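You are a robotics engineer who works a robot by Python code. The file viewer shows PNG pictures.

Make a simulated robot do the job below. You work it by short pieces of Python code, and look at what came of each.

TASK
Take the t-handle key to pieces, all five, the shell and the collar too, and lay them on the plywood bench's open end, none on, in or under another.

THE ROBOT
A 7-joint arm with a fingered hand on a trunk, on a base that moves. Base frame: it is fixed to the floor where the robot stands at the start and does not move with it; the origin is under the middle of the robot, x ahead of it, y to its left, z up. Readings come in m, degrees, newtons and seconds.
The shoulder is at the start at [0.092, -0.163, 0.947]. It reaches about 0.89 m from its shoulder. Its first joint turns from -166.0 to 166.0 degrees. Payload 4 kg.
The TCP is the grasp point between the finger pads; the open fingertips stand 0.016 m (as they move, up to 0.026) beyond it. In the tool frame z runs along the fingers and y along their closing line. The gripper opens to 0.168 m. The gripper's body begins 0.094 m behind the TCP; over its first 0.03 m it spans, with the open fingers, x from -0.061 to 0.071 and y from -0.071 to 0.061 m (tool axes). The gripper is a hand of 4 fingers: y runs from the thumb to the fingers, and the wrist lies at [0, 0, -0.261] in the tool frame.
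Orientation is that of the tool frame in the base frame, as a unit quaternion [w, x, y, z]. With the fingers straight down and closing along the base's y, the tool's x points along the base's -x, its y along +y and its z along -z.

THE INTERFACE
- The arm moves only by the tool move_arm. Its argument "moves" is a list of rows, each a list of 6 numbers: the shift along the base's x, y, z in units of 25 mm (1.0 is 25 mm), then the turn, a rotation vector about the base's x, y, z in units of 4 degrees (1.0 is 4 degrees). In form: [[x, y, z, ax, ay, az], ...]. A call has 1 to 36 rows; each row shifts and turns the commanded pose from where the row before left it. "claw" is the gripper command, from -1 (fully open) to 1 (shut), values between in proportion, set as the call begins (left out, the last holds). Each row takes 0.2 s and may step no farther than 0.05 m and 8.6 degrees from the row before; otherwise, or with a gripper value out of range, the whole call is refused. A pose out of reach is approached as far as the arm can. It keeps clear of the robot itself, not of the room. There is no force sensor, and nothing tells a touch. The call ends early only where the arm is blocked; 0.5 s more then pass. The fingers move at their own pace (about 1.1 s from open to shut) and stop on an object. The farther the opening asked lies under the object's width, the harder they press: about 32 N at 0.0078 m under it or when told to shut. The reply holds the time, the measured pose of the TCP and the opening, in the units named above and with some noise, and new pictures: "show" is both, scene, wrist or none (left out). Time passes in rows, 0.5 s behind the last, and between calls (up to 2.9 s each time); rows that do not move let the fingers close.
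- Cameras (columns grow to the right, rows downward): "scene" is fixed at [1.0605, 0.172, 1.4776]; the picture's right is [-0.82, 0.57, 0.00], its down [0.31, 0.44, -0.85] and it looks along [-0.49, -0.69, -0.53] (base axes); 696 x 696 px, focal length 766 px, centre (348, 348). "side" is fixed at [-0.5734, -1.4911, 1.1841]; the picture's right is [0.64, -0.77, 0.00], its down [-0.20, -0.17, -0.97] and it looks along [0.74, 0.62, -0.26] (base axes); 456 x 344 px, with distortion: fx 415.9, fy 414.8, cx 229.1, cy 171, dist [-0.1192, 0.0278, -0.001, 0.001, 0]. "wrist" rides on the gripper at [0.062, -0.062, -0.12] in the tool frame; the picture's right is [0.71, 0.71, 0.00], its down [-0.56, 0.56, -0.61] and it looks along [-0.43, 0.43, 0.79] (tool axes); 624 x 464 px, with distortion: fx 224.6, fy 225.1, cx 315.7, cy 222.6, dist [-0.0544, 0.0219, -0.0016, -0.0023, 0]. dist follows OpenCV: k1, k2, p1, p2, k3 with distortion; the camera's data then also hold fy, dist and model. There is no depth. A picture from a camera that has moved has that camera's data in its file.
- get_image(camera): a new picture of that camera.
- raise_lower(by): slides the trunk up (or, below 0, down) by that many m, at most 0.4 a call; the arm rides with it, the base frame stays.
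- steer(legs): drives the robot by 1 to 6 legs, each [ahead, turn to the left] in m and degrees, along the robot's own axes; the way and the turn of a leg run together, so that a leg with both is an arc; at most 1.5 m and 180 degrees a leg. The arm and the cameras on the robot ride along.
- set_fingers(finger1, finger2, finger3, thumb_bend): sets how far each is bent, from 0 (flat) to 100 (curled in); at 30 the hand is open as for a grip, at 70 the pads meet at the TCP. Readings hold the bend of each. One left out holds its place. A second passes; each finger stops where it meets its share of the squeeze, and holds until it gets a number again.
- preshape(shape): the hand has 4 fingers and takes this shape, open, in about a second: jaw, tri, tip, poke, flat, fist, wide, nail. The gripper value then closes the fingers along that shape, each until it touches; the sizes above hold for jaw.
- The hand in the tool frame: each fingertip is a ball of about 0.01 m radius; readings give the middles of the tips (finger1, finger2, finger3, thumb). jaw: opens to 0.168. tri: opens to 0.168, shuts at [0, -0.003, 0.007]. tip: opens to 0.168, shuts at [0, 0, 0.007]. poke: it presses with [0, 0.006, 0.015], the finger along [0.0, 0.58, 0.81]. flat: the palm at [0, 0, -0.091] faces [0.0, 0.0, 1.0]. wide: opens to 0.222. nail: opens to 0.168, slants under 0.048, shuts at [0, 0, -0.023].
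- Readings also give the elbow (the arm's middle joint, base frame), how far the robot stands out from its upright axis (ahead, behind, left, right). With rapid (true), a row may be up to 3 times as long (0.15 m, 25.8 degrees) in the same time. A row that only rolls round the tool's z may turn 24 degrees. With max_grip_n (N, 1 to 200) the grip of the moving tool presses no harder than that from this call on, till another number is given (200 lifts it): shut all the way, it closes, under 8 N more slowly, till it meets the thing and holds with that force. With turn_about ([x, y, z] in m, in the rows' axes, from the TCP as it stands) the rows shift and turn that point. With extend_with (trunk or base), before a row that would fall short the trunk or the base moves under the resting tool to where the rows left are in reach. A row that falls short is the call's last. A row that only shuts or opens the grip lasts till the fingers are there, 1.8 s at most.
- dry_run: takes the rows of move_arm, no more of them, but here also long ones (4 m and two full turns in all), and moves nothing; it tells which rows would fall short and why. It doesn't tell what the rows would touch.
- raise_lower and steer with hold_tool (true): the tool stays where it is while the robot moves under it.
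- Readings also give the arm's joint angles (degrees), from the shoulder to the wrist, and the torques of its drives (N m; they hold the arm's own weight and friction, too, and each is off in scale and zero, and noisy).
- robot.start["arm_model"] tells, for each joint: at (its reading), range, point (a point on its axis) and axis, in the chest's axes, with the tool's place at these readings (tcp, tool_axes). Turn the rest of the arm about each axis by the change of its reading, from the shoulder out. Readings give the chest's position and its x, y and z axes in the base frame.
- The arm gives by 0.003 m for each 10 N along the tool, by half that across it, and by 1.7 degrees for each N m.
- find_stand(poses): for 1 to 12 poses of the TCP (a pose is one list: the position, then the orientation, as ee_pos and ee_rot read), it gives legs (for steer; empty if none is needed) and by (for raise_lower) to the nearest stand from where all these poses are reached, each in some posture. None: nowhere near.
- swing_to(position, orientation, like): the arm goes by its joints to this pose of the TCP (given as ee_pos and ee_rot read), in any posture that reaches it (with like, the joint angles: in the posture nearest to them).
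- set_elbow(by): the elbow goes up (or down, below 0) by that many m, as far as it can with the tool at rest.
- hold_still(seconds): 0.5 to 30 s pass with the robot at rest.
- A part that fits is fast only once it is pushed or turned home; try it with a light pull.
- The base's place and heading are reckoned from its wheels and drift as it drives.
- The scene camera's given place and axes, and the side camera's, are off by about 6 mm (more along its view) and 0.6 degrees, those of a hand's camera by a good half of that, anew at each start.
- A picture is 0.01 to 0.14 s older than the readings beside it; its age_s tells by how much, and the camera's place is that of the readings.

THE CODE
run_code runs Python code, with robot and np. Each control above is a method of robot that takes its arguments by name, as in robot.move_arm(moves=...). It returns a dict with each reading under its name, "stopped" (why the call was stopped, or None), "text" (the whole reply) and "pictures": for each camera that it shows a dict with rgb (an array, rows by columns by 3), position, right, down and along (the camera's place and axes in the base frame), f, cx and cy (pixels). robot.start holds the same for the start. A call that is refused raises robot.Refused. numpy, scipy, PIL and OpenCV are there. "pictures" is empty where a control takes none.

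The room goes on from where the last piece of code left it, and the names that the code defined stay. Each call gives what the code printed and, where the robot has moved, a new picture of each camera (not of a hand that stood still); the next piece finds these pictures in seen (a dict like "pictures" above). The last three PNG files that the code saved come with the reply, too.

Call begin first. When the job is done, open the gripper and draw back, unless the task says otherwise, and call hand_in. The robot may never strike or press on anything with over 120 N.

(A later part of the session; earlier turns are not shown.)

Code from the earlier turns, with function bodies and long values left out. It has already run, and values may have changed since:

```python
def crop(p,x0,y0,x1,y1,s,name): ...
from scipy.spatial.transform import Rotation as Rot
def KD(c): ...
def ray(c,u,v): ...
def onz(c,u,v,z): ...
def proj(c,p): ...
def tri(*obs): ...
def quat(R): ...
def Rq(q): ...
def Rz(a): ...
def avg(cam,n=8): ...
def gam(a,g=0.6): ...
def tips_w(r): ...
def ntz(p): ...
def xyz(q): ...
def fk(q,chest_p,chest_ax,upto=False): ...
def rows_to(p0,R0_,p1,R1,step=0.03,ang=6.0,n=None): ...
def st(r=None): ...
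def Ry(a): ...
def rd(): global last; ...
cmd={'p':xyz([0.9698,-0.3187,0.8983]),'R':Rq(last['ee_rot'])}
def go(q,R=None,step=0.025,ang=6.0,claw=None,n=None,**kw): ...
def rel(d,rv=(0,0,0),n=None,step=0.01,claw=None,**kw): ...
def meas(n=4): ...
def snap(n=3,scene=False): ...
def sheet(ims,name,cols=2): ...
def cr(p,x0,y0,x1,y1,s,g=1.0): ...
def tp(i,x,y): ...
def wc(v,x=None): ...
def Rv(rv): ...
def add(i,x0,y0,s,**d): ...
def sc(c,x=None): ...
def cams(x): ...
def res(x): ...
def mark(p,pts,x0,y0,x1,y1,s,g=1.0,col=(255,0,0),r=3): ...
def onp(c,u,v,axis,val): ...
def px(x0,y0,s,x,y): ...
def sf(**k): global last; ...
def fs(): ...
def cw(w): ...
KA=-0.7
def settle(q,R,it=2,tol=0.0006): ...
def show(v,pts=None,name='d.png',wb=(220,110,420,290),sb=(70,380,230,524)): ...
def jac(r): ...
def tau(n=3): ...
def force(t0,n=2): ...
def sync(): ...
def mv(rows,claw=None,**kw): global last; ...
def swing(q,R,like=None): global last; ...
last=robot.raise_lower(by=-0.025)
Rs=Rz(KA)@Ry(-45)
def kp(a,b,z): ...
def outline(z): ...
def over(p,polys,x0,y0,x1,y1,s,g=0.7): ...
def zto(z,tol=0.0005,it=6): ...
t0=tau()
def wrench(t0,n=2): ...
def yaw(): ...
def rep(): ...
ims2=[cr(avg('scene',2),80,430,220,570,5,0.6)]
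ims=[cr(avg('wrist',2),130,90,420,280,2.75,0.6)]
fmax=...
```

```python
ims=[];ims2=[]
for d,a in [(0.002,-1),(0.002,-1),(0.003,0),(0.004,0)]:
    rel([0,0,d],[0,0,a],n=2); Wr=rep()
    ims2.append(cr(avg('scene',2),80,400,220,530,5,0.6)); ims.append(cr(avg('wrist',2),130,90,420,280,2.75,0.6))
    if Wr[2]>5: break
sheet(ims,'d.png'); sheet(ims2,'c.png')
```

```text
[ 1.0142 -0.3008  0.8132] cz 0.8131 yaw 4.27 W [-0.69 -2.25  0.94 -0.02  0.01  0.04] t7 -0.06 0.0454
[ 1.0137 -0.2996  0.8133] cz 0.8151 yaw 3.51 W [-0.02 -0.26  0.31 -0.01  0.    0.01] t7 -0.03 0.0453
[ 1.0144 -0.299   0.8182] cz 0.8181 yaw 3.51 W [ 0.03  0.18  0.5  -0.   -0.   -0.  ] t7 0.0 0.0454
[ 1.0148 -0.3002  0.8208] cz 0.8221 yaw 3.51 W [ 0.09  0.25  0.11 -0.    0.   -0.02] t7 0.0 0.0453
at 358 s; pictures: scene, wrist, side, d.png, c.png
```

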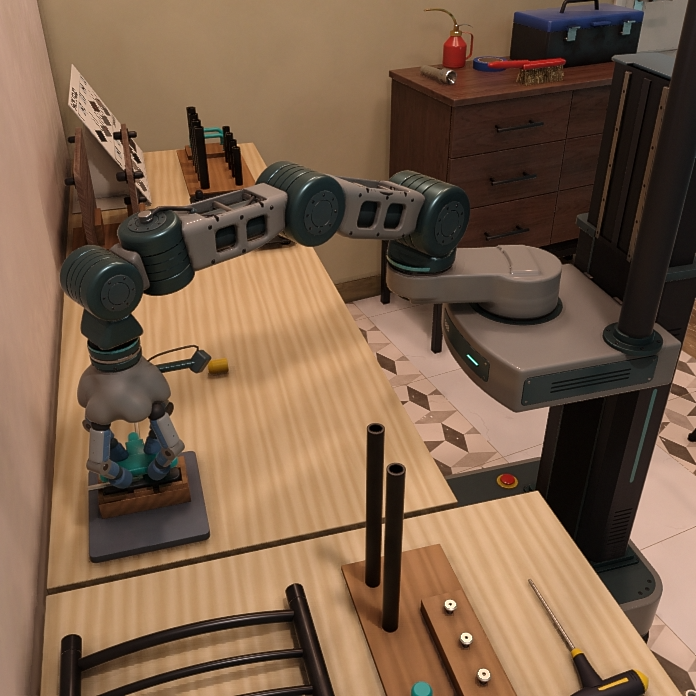

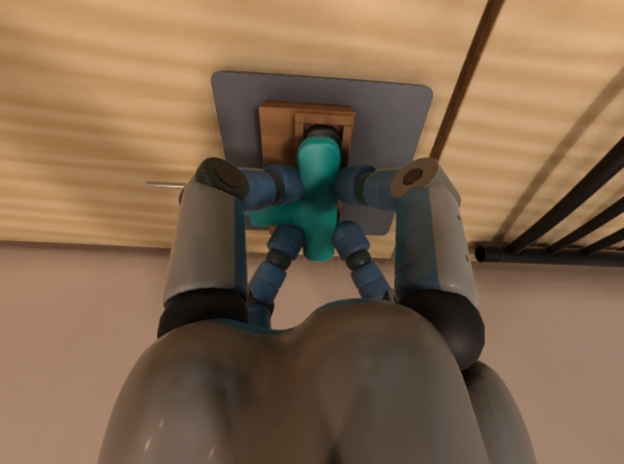

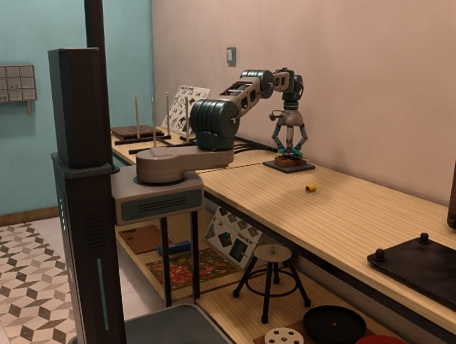

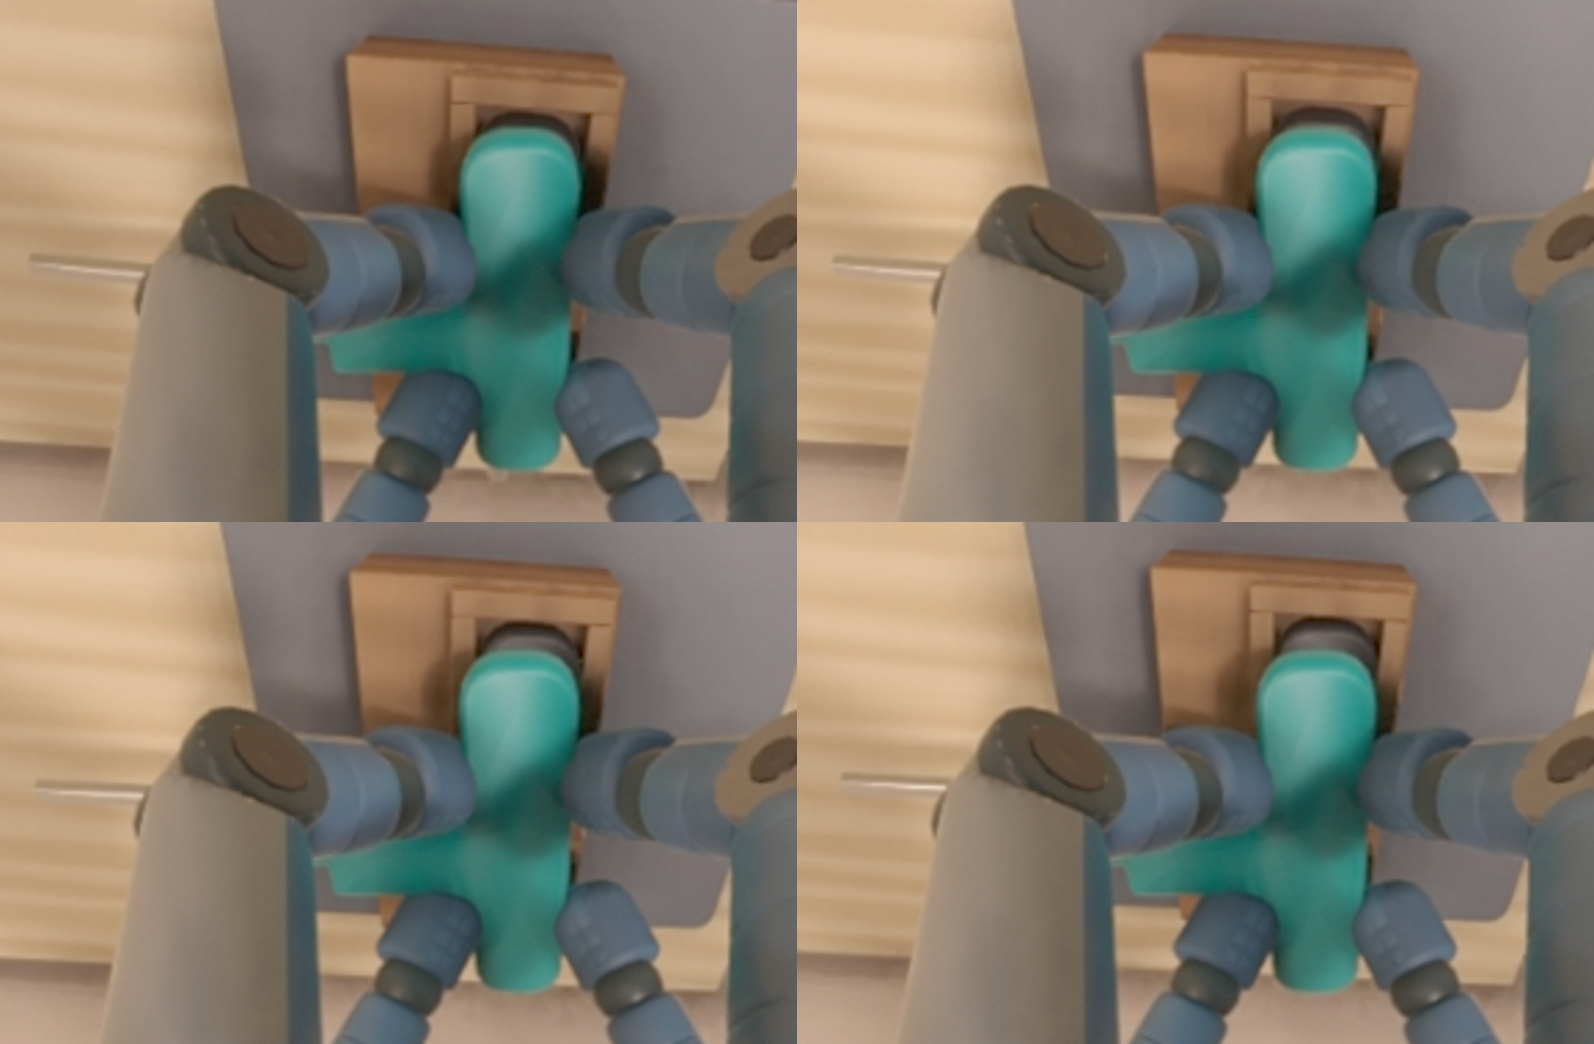

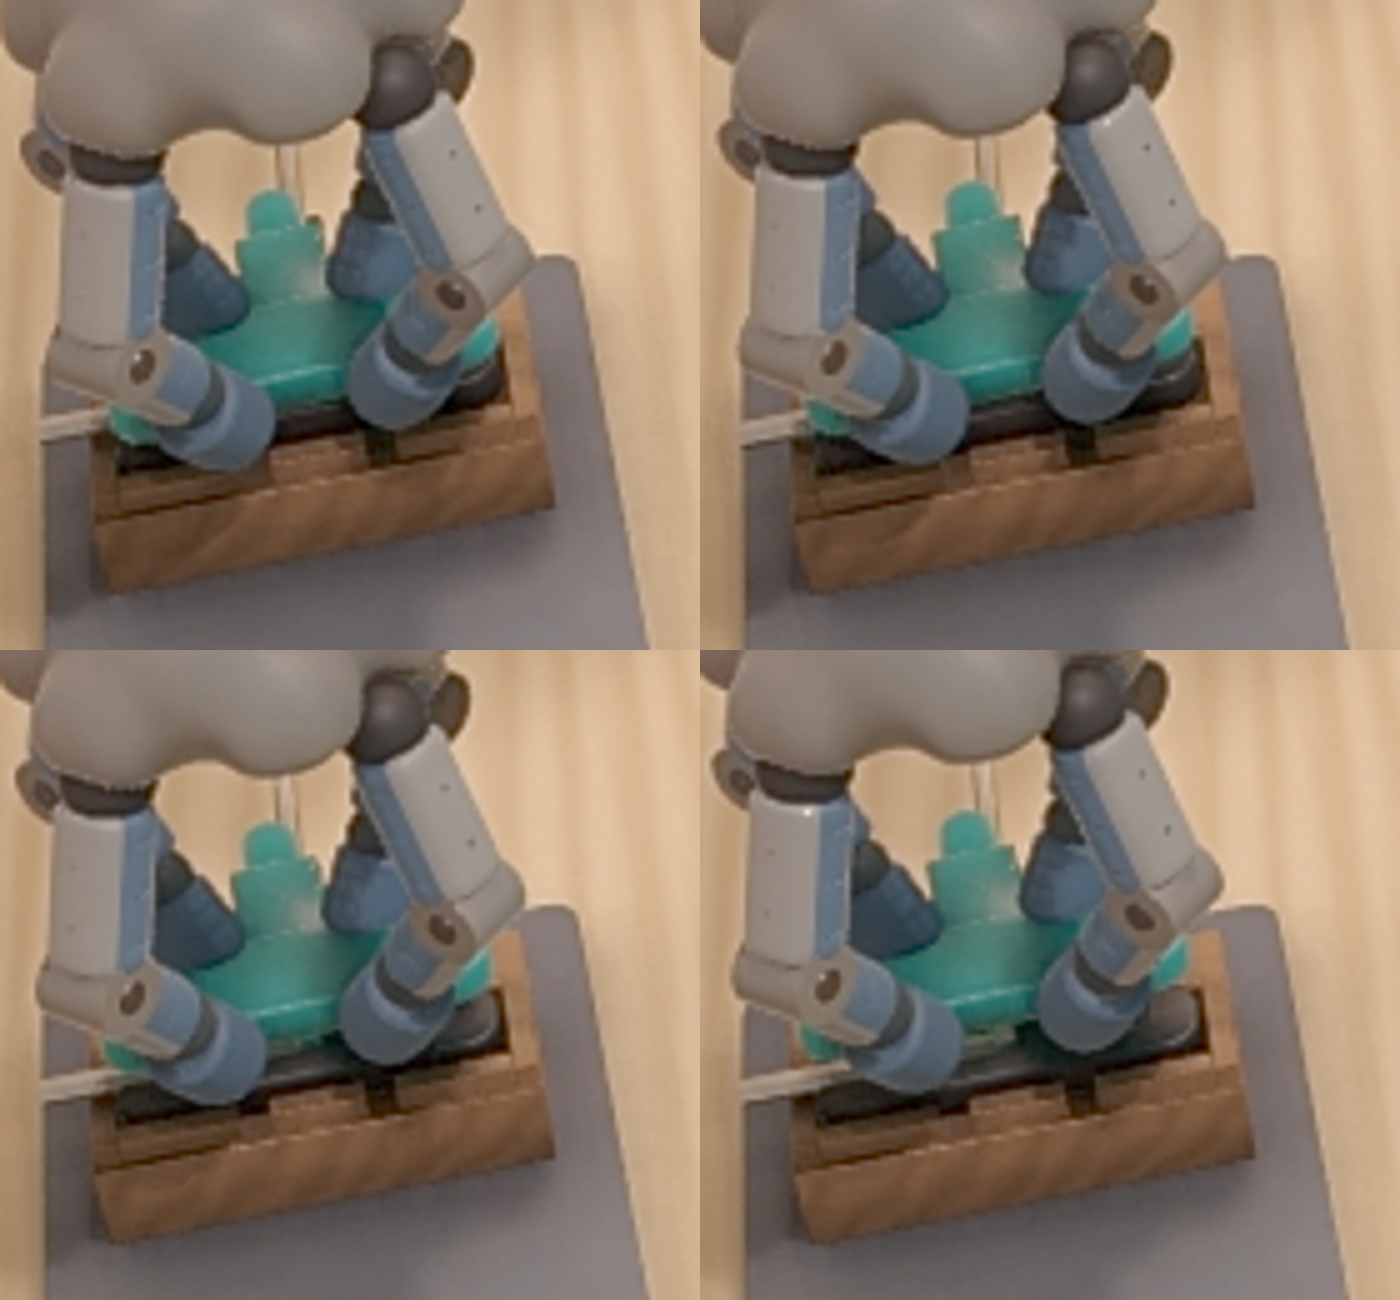

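```python
rel([0,0,0.04],step=0.008)
go([0.90,-0.40,0.86],Ry(-45),step=0.012,ang=3); st()
v=snap(scene=True)
crop(gam(avg('scene',8)['rgb'],0.55),80,400,220,530,8,'a.png')
crop(gam(v['side']['rgb'],0.6),255,115,335,185,12,'b.png')
```

```text
t 362.4 ntz [ 0.8998 -0.4012  0.8592] rv [ -0.06   0.35 -45.28] w 0.0452 stop None 
  q [45.6, -74.5, 38.4, 73.5, -0.3, 68.3, -16.3] tau [0.35, -0.11, -13.59, -5.96, -0.08, -0.07, 0.01] 
  bend [62.0, 62.0, 62.0, 60.0] tips [[0.0266, -0.0004, 0.004], [-0.0003, 0.0286, 0.0053], [-0.0271, 0.0003, 0.0048], [-0.0014, -0.0274, 0.0051]]
at 364 s; pictures: scene, wrist, side, a.png, b.png
```

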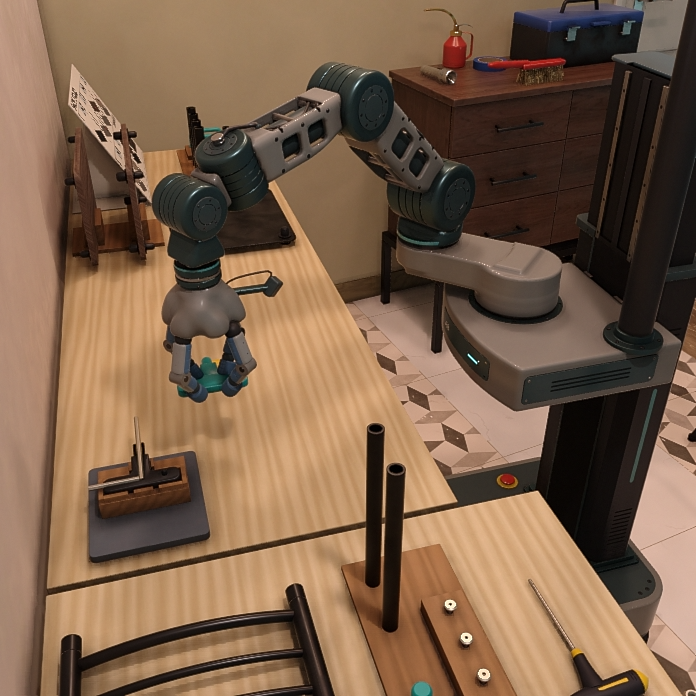

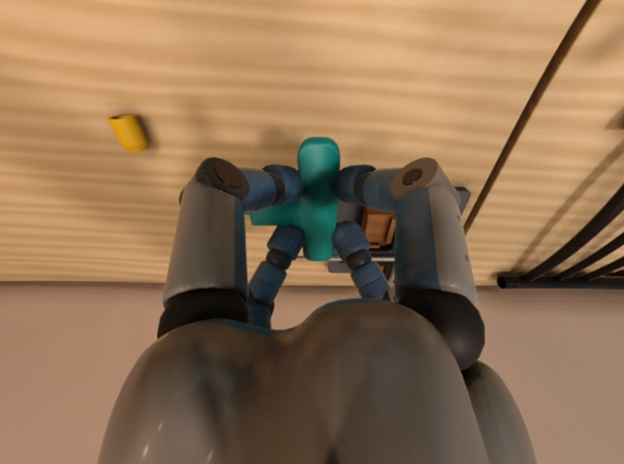

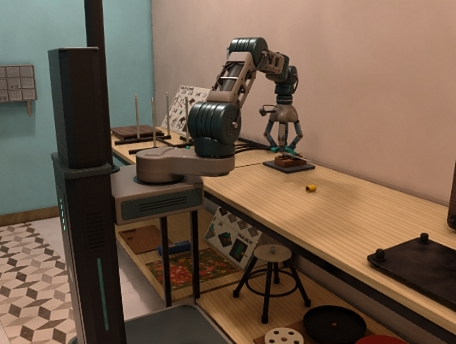

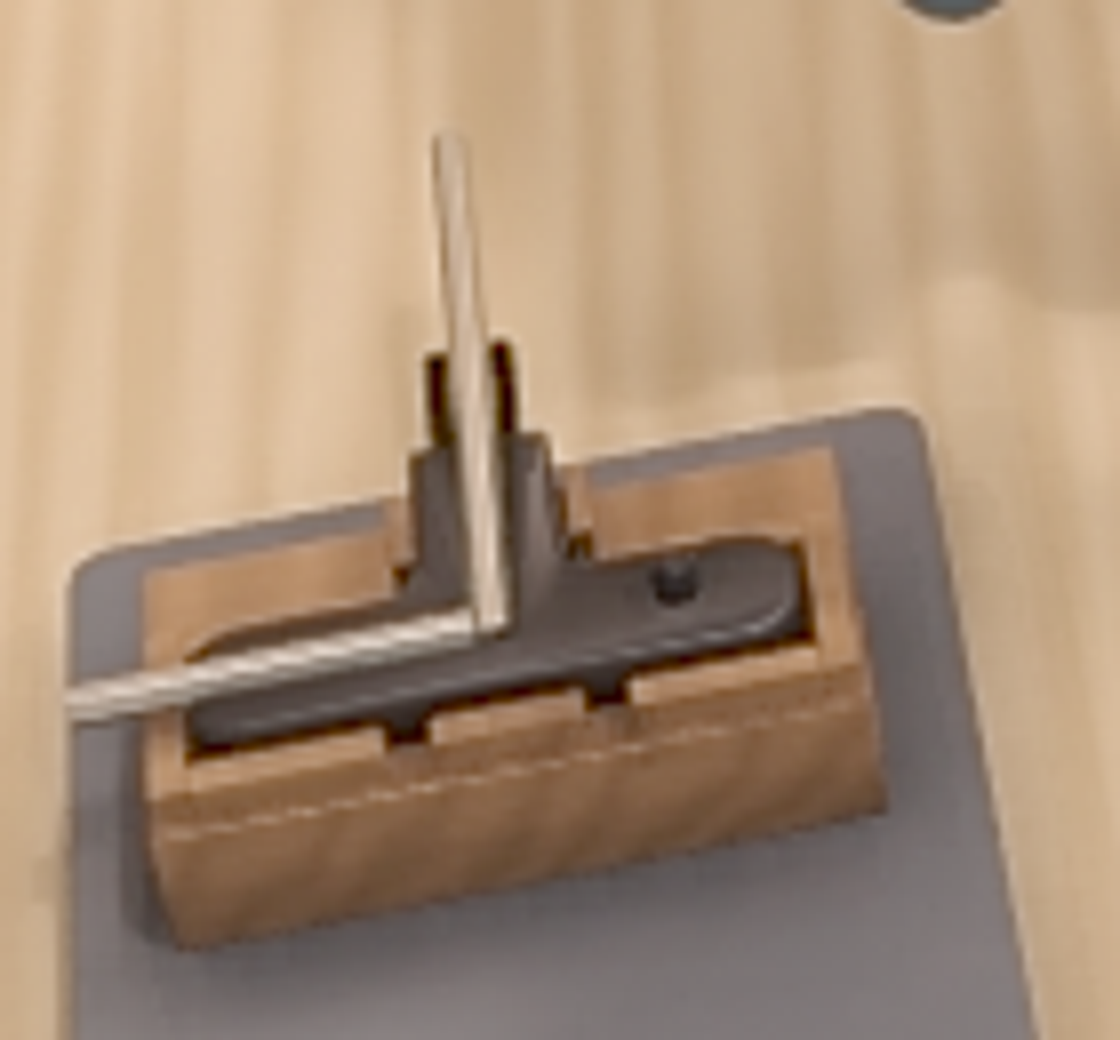

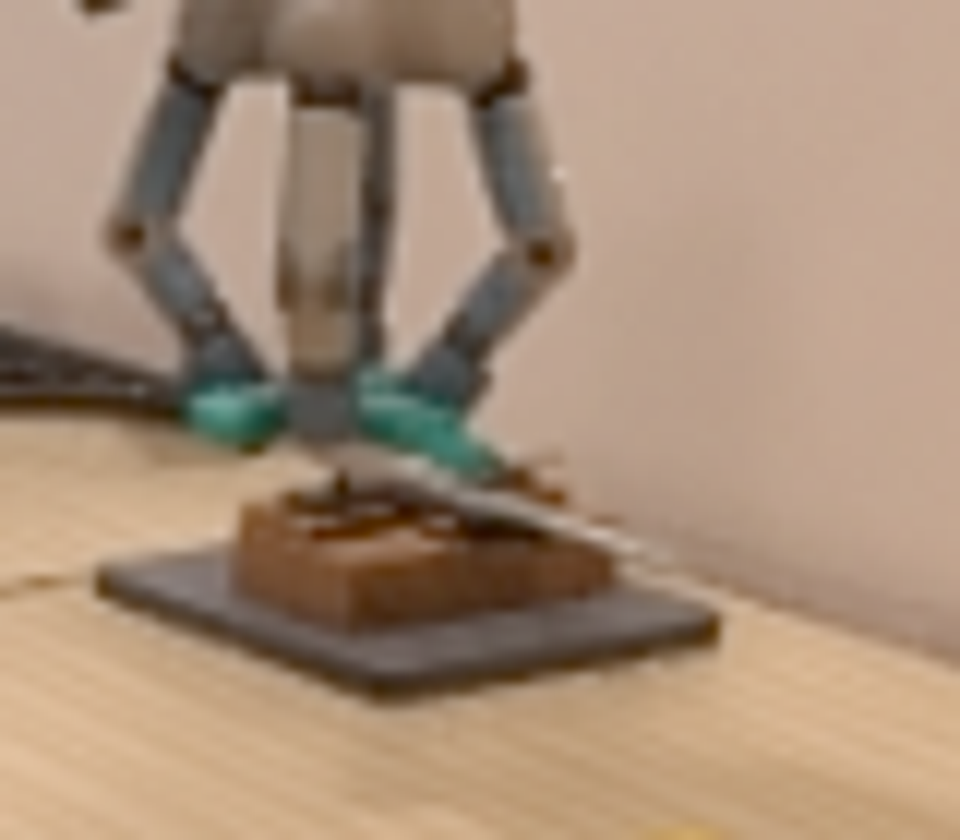

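```python
go([0.76,-0.52,0.84],Ry(-45),step=0.012); go([0.76,-0.52,0.768],Ry(-45),step=0.008); st()
t0=tau()
for i in range(10):
    rel([0,0,-0.0017],n=1)
    F=force(t0); print(ntz(last['ee_pos']),ntz(cmd['p'])[2],'F',np.round(F,1),last['gripper_width'])
    if F[2]<-1.8 or last['ee_pos'][2]<0.752: break
v=snap(scene=True); show(v,sb=(200,300,360,444))
```

```text
t 370.1 ntz [ 0.7612 -0.5203  0.7667] rv [ -0.02   0.12 -45.28] w 0.0452 stop None 
  q [74.6, -97.6, 29.6, 109.1, -0.1, 41.4, -22.4] tau [-0.02, -0.17, -10.93, -4.58, 0.05, -0.04, 0.06] 
  bend [62.0, 62.0, 62.0, 60.0] tips [[0.0266, -0.0004, 0.004], [-0.0003, 0.0286, 0.0053], [-0.0271, 0.0003, 0.0048], [-0.0014, -0.0274, 0.0051]]
[ 0.7604 -0.5215  0.7651] 0.7663000000000002 F [-0.1  0.  -0.1] 0.0452
[ 0.7613 -0.5216  0.7624] 0.7646000000000002 F [-0.1  0.1  0. ] 0.0453
[ 0.7623 -0.5213  0.7626] 0.7629000000000001 F [-0.1  0.2 -0.2] 0.0452
[ 0.7617 -0.5219  0.7603] 0.7612000000000001 F [-0.   0.1 -0.2] 0.0452
[ 0.7604 -0.5196  0.7587] 0.7595000000000001 F [-0.   0.2 -0.4] 0.0452
[ 0.7609 -0.5216  0.7557] 0.7578 F [-0.   0.1 -0.7] 0.0452
[ 0.7609 -0.5215  0.7554] 0.7561 F [-1.2  1.2 -4.6] 0.0452
at 386 s; pictures: scene, wrist, side, d.png
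```

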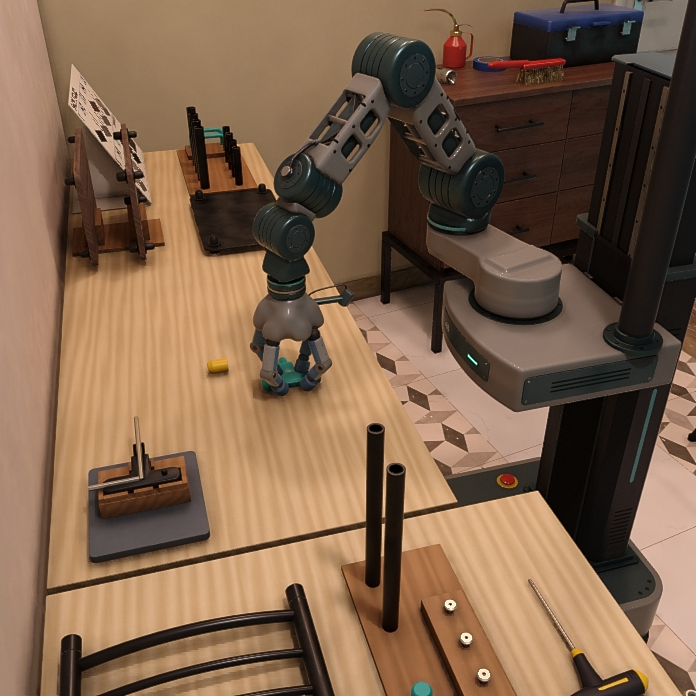

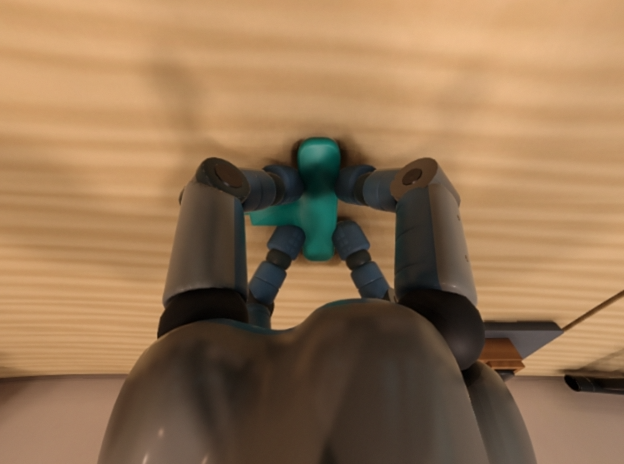

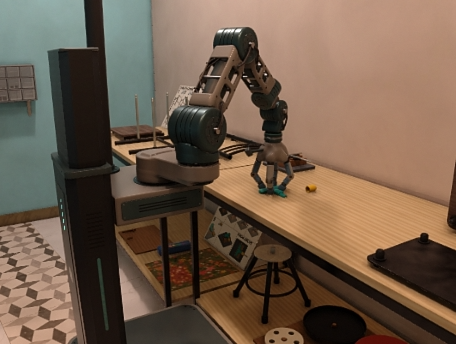

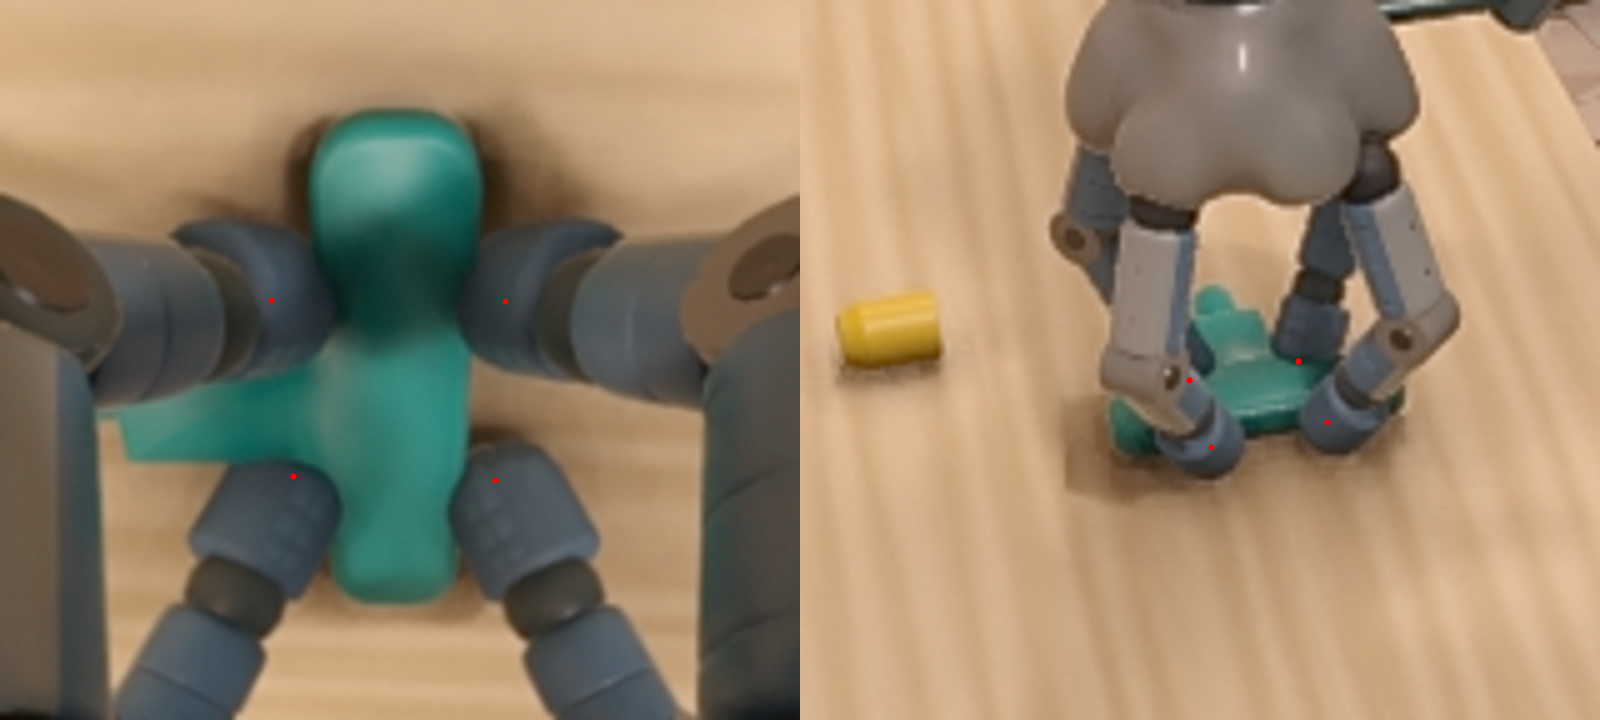

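```python
rel([0,0,0.0012],n=1)
mv([[0]*6]*3,max_grip_n=6)
mv([[0]*6]*6,claw=cw(0.07)); fs()
rel([0,0,0.09],step=0.012)
vs=snap(scene=True)
mv([[0]*6]*3,claw=-1,max_grip_n=30)
go([0.97,-0.32,0.86],Ry(-45))
A=[]
go([1.0,-0.305,0.835],Ry(-45),step=0.01); A.append(snap(5)); st()
go([0.99,-0.29,0.835],Ry(-135),step=0.01); A.append(snap(5)); st()
sheet([cr(A[0],200,110,400,280,4,0.5),cr(A[1],230,100,430,270,4,0.5)],'d.png')
crop(gam(vs['scene']['rgb'],0.7),180,310,360,420,5,'c.png')
```

```text
0.0716 jaw [52.0, 53.0, 53.0, 53.0] [[0.0473, 0.0002, 0.0065], [-0.0002, 0.0456, 0.0067], [-0.0453, 0.0007, 0.0065], [0.0003, -0.0456, 0.0063]]
t 401.1 ntz [ 1.0002 -0.3054  0.8325] rv [ -0.02   0.12 -45.18] w 0.1678 stop None 
  q [15.3, -43.2, 58.0, 43.3, -0.4, 78.9, -17.1] tau [0.08, 0.23, -15.35, -6.16, 0.02, 0.04, 0.0] 
  bend [30.0, 30.0, 30.0, 30.0] tips [[0.0928, -0.0006, 0.0065], [0.0001, 0.0944, 0.007], [-0.0945, 0.0002, 0.0063], [-0.0001, -0.0938, 0.0071]]
t 406.3 ntz [ 0.9901 -0.2919  0.8328] rv [   0.02   -0.14 -135.19] w 0.1678 stop None 
  q [13.0, -42.4, 55.2, 49.1, -0.2, 75.7, 74.2] tau [-0.29, 0.4, -15.07, -6.06, 0.06, 0.0, 0.01] 
  bend [30.0, 30.0, 30.0, 30.0] tips [[0.0928, -0.0006, 0.0065], [0.0001, 0.0944, 0.007], [-0.0945, 0.0002, 0.0063], [-0.0001, -0.0938, 0.0071]]
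at 406 s; pictures: scene, wrist, side, d.png, c.png
```

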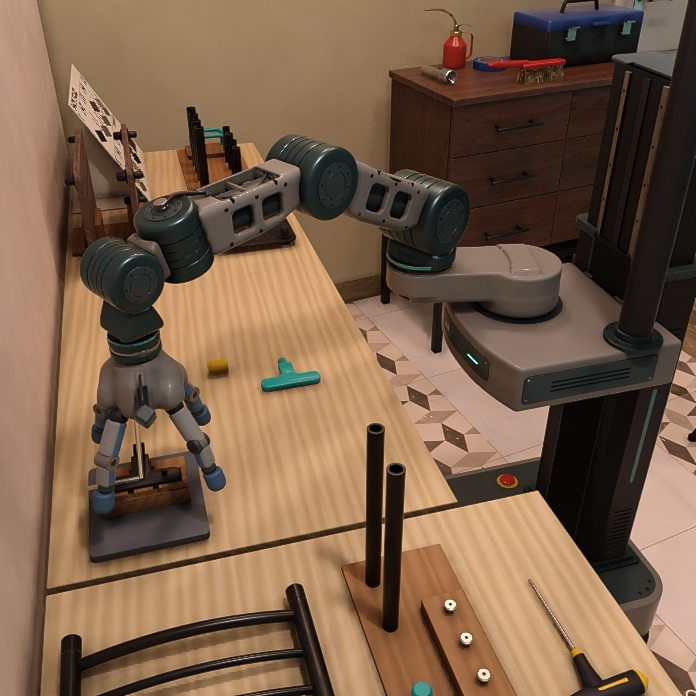

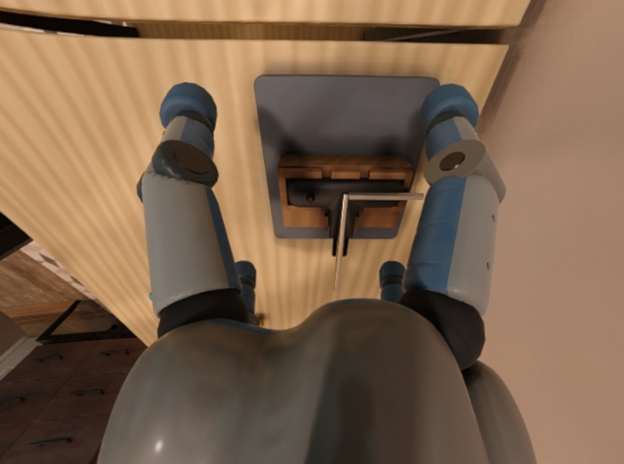

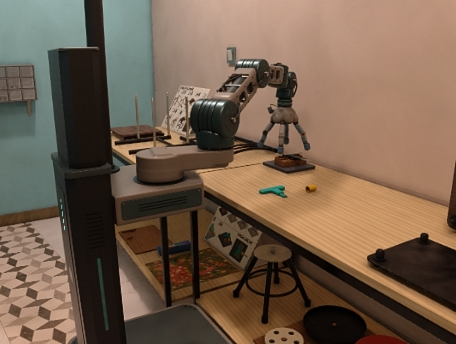

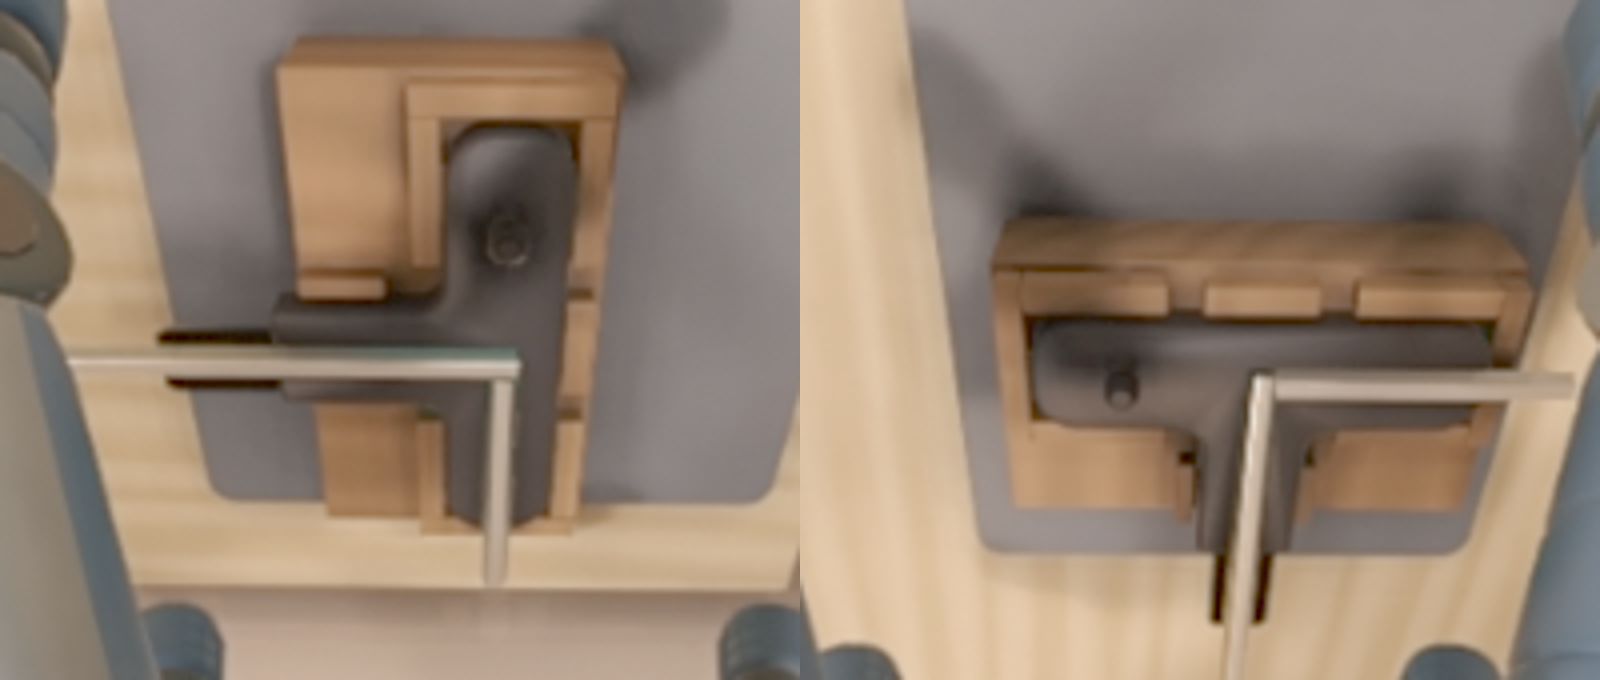

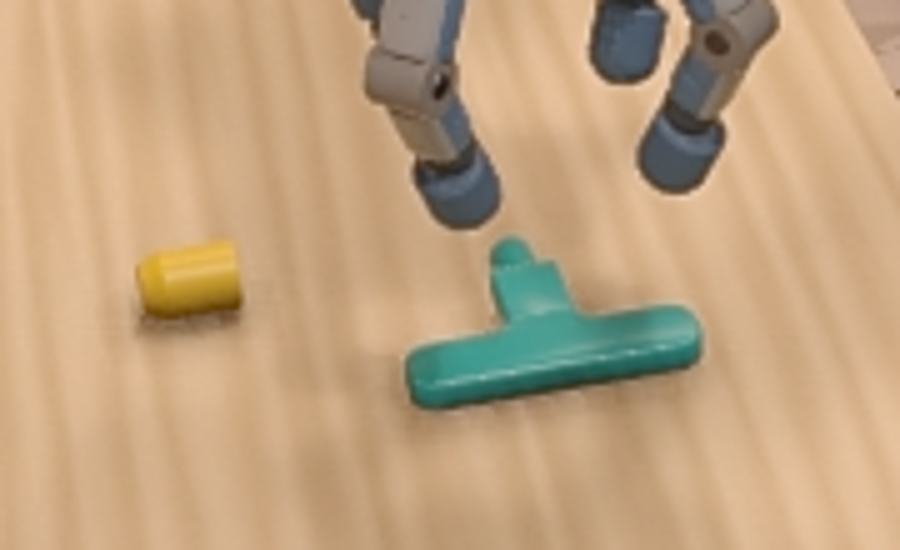

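```python
go([0.96,-0.33,0.87],Ry(-45))
R1b=Rv([0,-35,0])@Ry(-45)
rows=rows_to(cmd['p'],cmd['R'],xyz([0.98,-0.32,0.87]),R1b)+rows_to(xyz([0.98,-0.32,0.87]),R1b,xyz([0.985,-0.32,0.83]),R1b)
print(robot.dry_run(moves=rows)['text']); print(ntz(xyz([0.985,-0.32,0.83])+np.array(last['fingertips'])@R1b.T))
go([0.98,-0.32,0.87],R1b); go([0.985,-0.32,0.83],R1b,step=0.01); st()
A.append(snap(8))
crop(gam(A[2]['rgb'],0.5),220,150,420,260,8,'a.png')
```

```text
every row is in reach
fingertips at the last pose, as now bent (base frame): [[0.797, -0.552, 0.784], [0.9, -0.588, 0.86], [0.855, -0.713, 0.86], [0.753, -0.676, 0.784]]
[[ 0.9346 -0.2548  0.7868]
 [ 1.0436 -0.2532  0.8625]
 [ 1.0435 -0.3867  0.8632]
 [ 0.9348 -0.3864  0.7862]]
t 412.7 ntz [ 0.9859 -0.3216  0.828 ] rv [ 13.67 -33.17 -43.71] w 0.1678 stop None 
  q [47.5, -93.2, 45.8, 77.8, 27.2, 27.3, -18.7] tau [0.23, 0.19, -13.86, -6.02, 0.68, -1.07, 0.0] 
  bend [30.0, 30.0, 30.0, 30.0] tips [[0.0928, -0.0006, 0.0065], [0.0001, 0.0944, 0.007], [-0.0945, 0.0002, 0.0063], [-0.0001, -0.0938, 0.0071]]
at 414 s; pictures: scene, wrist, side, a.png
```

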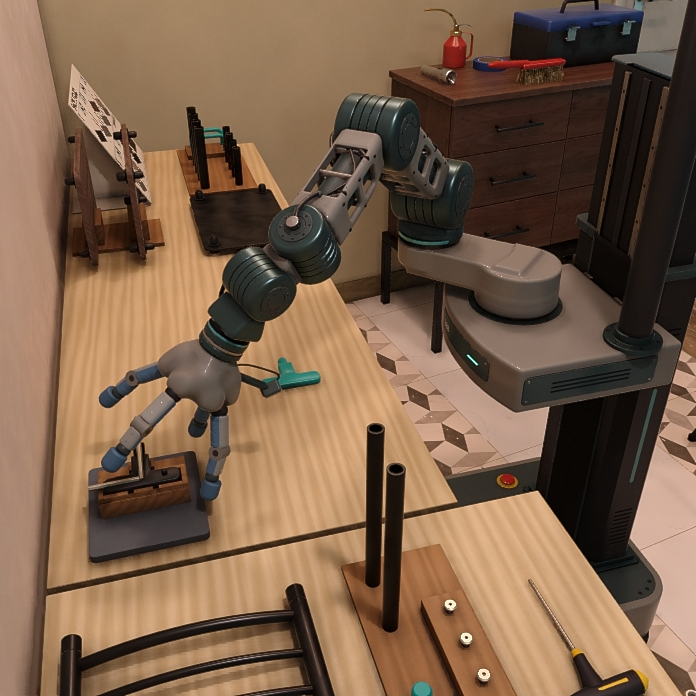

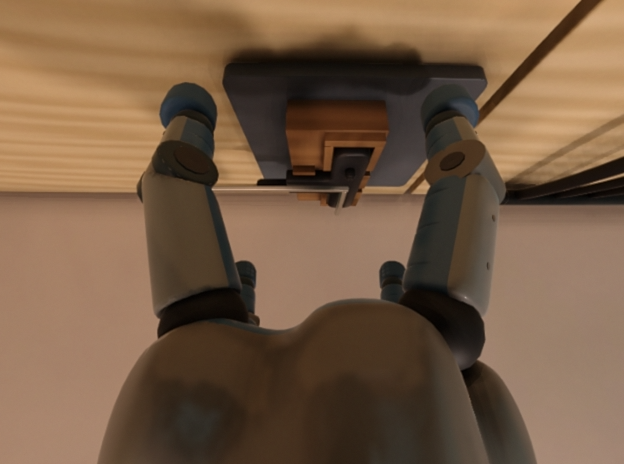

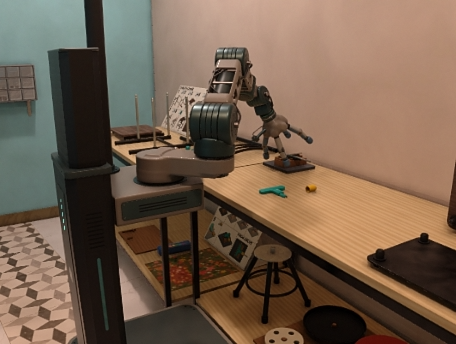

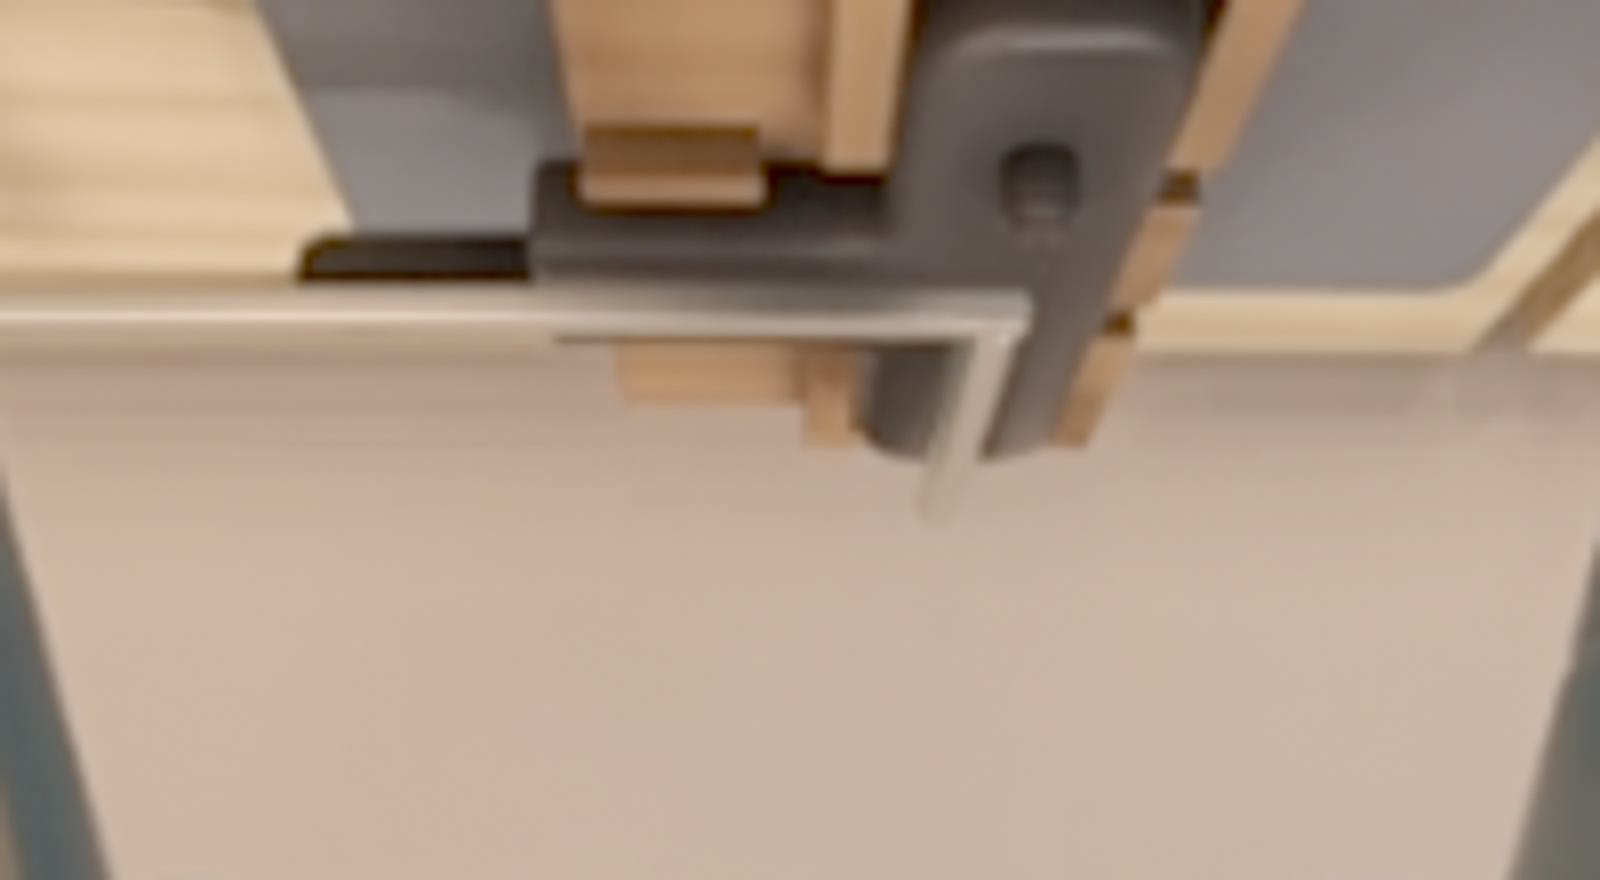

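```python
cA=[wc(a) for a in A]
def T3(*o):
    p,e=tri(*o); return ntz(p),e
print('corner',T3((cA[0],*px(200,110,4,518,365)),(cA[1],*px(230,100,4,463,375)),(cA[2],*px(220,150,8,1030,315))))
print('stip',T3((cA[0],*px(200,110,4,495,585)),(cA[1],*px(230,100,4,772,386)),(cA[2],*px(220,150,8,932,520))))
print('pegtop',T3((cA[0],*px(200,110,4,508,252)),(cA[1],*px(230,100,4,321,397)),(cA[2],*px(220,150,8,1037,228))))
print('at spigot end',T3((cA[0],*px(200,110,4,160,362)),(cA[1],*px(230,100,4,441,630)),(cA[2],*px(220,150,8,296,310))))
print('near top edge',onp(cA[2],*px(220,150,8,1060,40),0,0.9645),onp(cA[2],*px(220,150,8,700,246),0,1.0015))
for x,y in [(445,600),(436,670)]: print(onp(cA[1],*px(230,100,4,x,y),2,0.796))
go([0.96,-0.35,0.88],R1b); go([0.96,-0.39,0.88],Ry(-70))
last=robot.preshape(shape='tip')
Rk=Rz(KA)@Rv([12,0,0])@Ry(-90)
go([1.0128,-0.388,0.85],Rk,claw=cw(0.03)); go([1.0128,-0.388,0.822],Rk,step=0.008); st(); print(ntz(tips_w(last)))
v=snap(scene=True); show(v,[[1.0125,-0.386,0.796],[1.0115,-0.4337,0.796],[1.0135,-0.2965,0.796]])
```

```text
corner (array([ 1.0128, -0.2961,  0.7982]), [0.0004, 0.0012, 0.0008])
stip (array([ 1.0802, -0.3   ,  0.7972]), [0.0008, 0.0002, 0.0006])
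pegtop (array([ 0.9838, -0.2991,  0.8033]), [0.0006, 0.0005, 0.0005])
at spigot end (array([ 1.0133, -0.3739,  0.7971]), [0.0011, 0.0009, 0.0004])
near top edge [ 0.9645 -0.2994  0.796 ] [ 1.0015 -0.3304  0.7954]
[ 1.0142 -0.3651  0.796 ]
[ 1.0136 -0.3922  0.796 ]
t 421.3 ntz [ 1.0144 -0.3902  0.8197] rv [  9.43   9.26 -90.63] w 0.0294 stop None 
  q [25.4, -37.1, 54.4, 55.5, -28.5, 64.8, 38.6] tau [0.21, -0.12, -14.94, -5.79, -0.2, -0.29, -0.05] 
  bend [5.0, 63.0, 5.0, 63.0] tips [[0.1246, -0.0002, -0.0121], [0.0003, 0.0251, 0.0066], [-0.1235, -0.0007, -0.0129], [0.0002, -0.0246, 0.0072]]
[[ 1.0163 -0.2708  0.8572]
 [ 1.0395 -0.389   0.8133]
 [ 1.0116 -0.5137  0.8069]
 [ 0.9898 -0.3881  0.8127]]
at 423 s; pictures: scene, wrist, side, d.png
```

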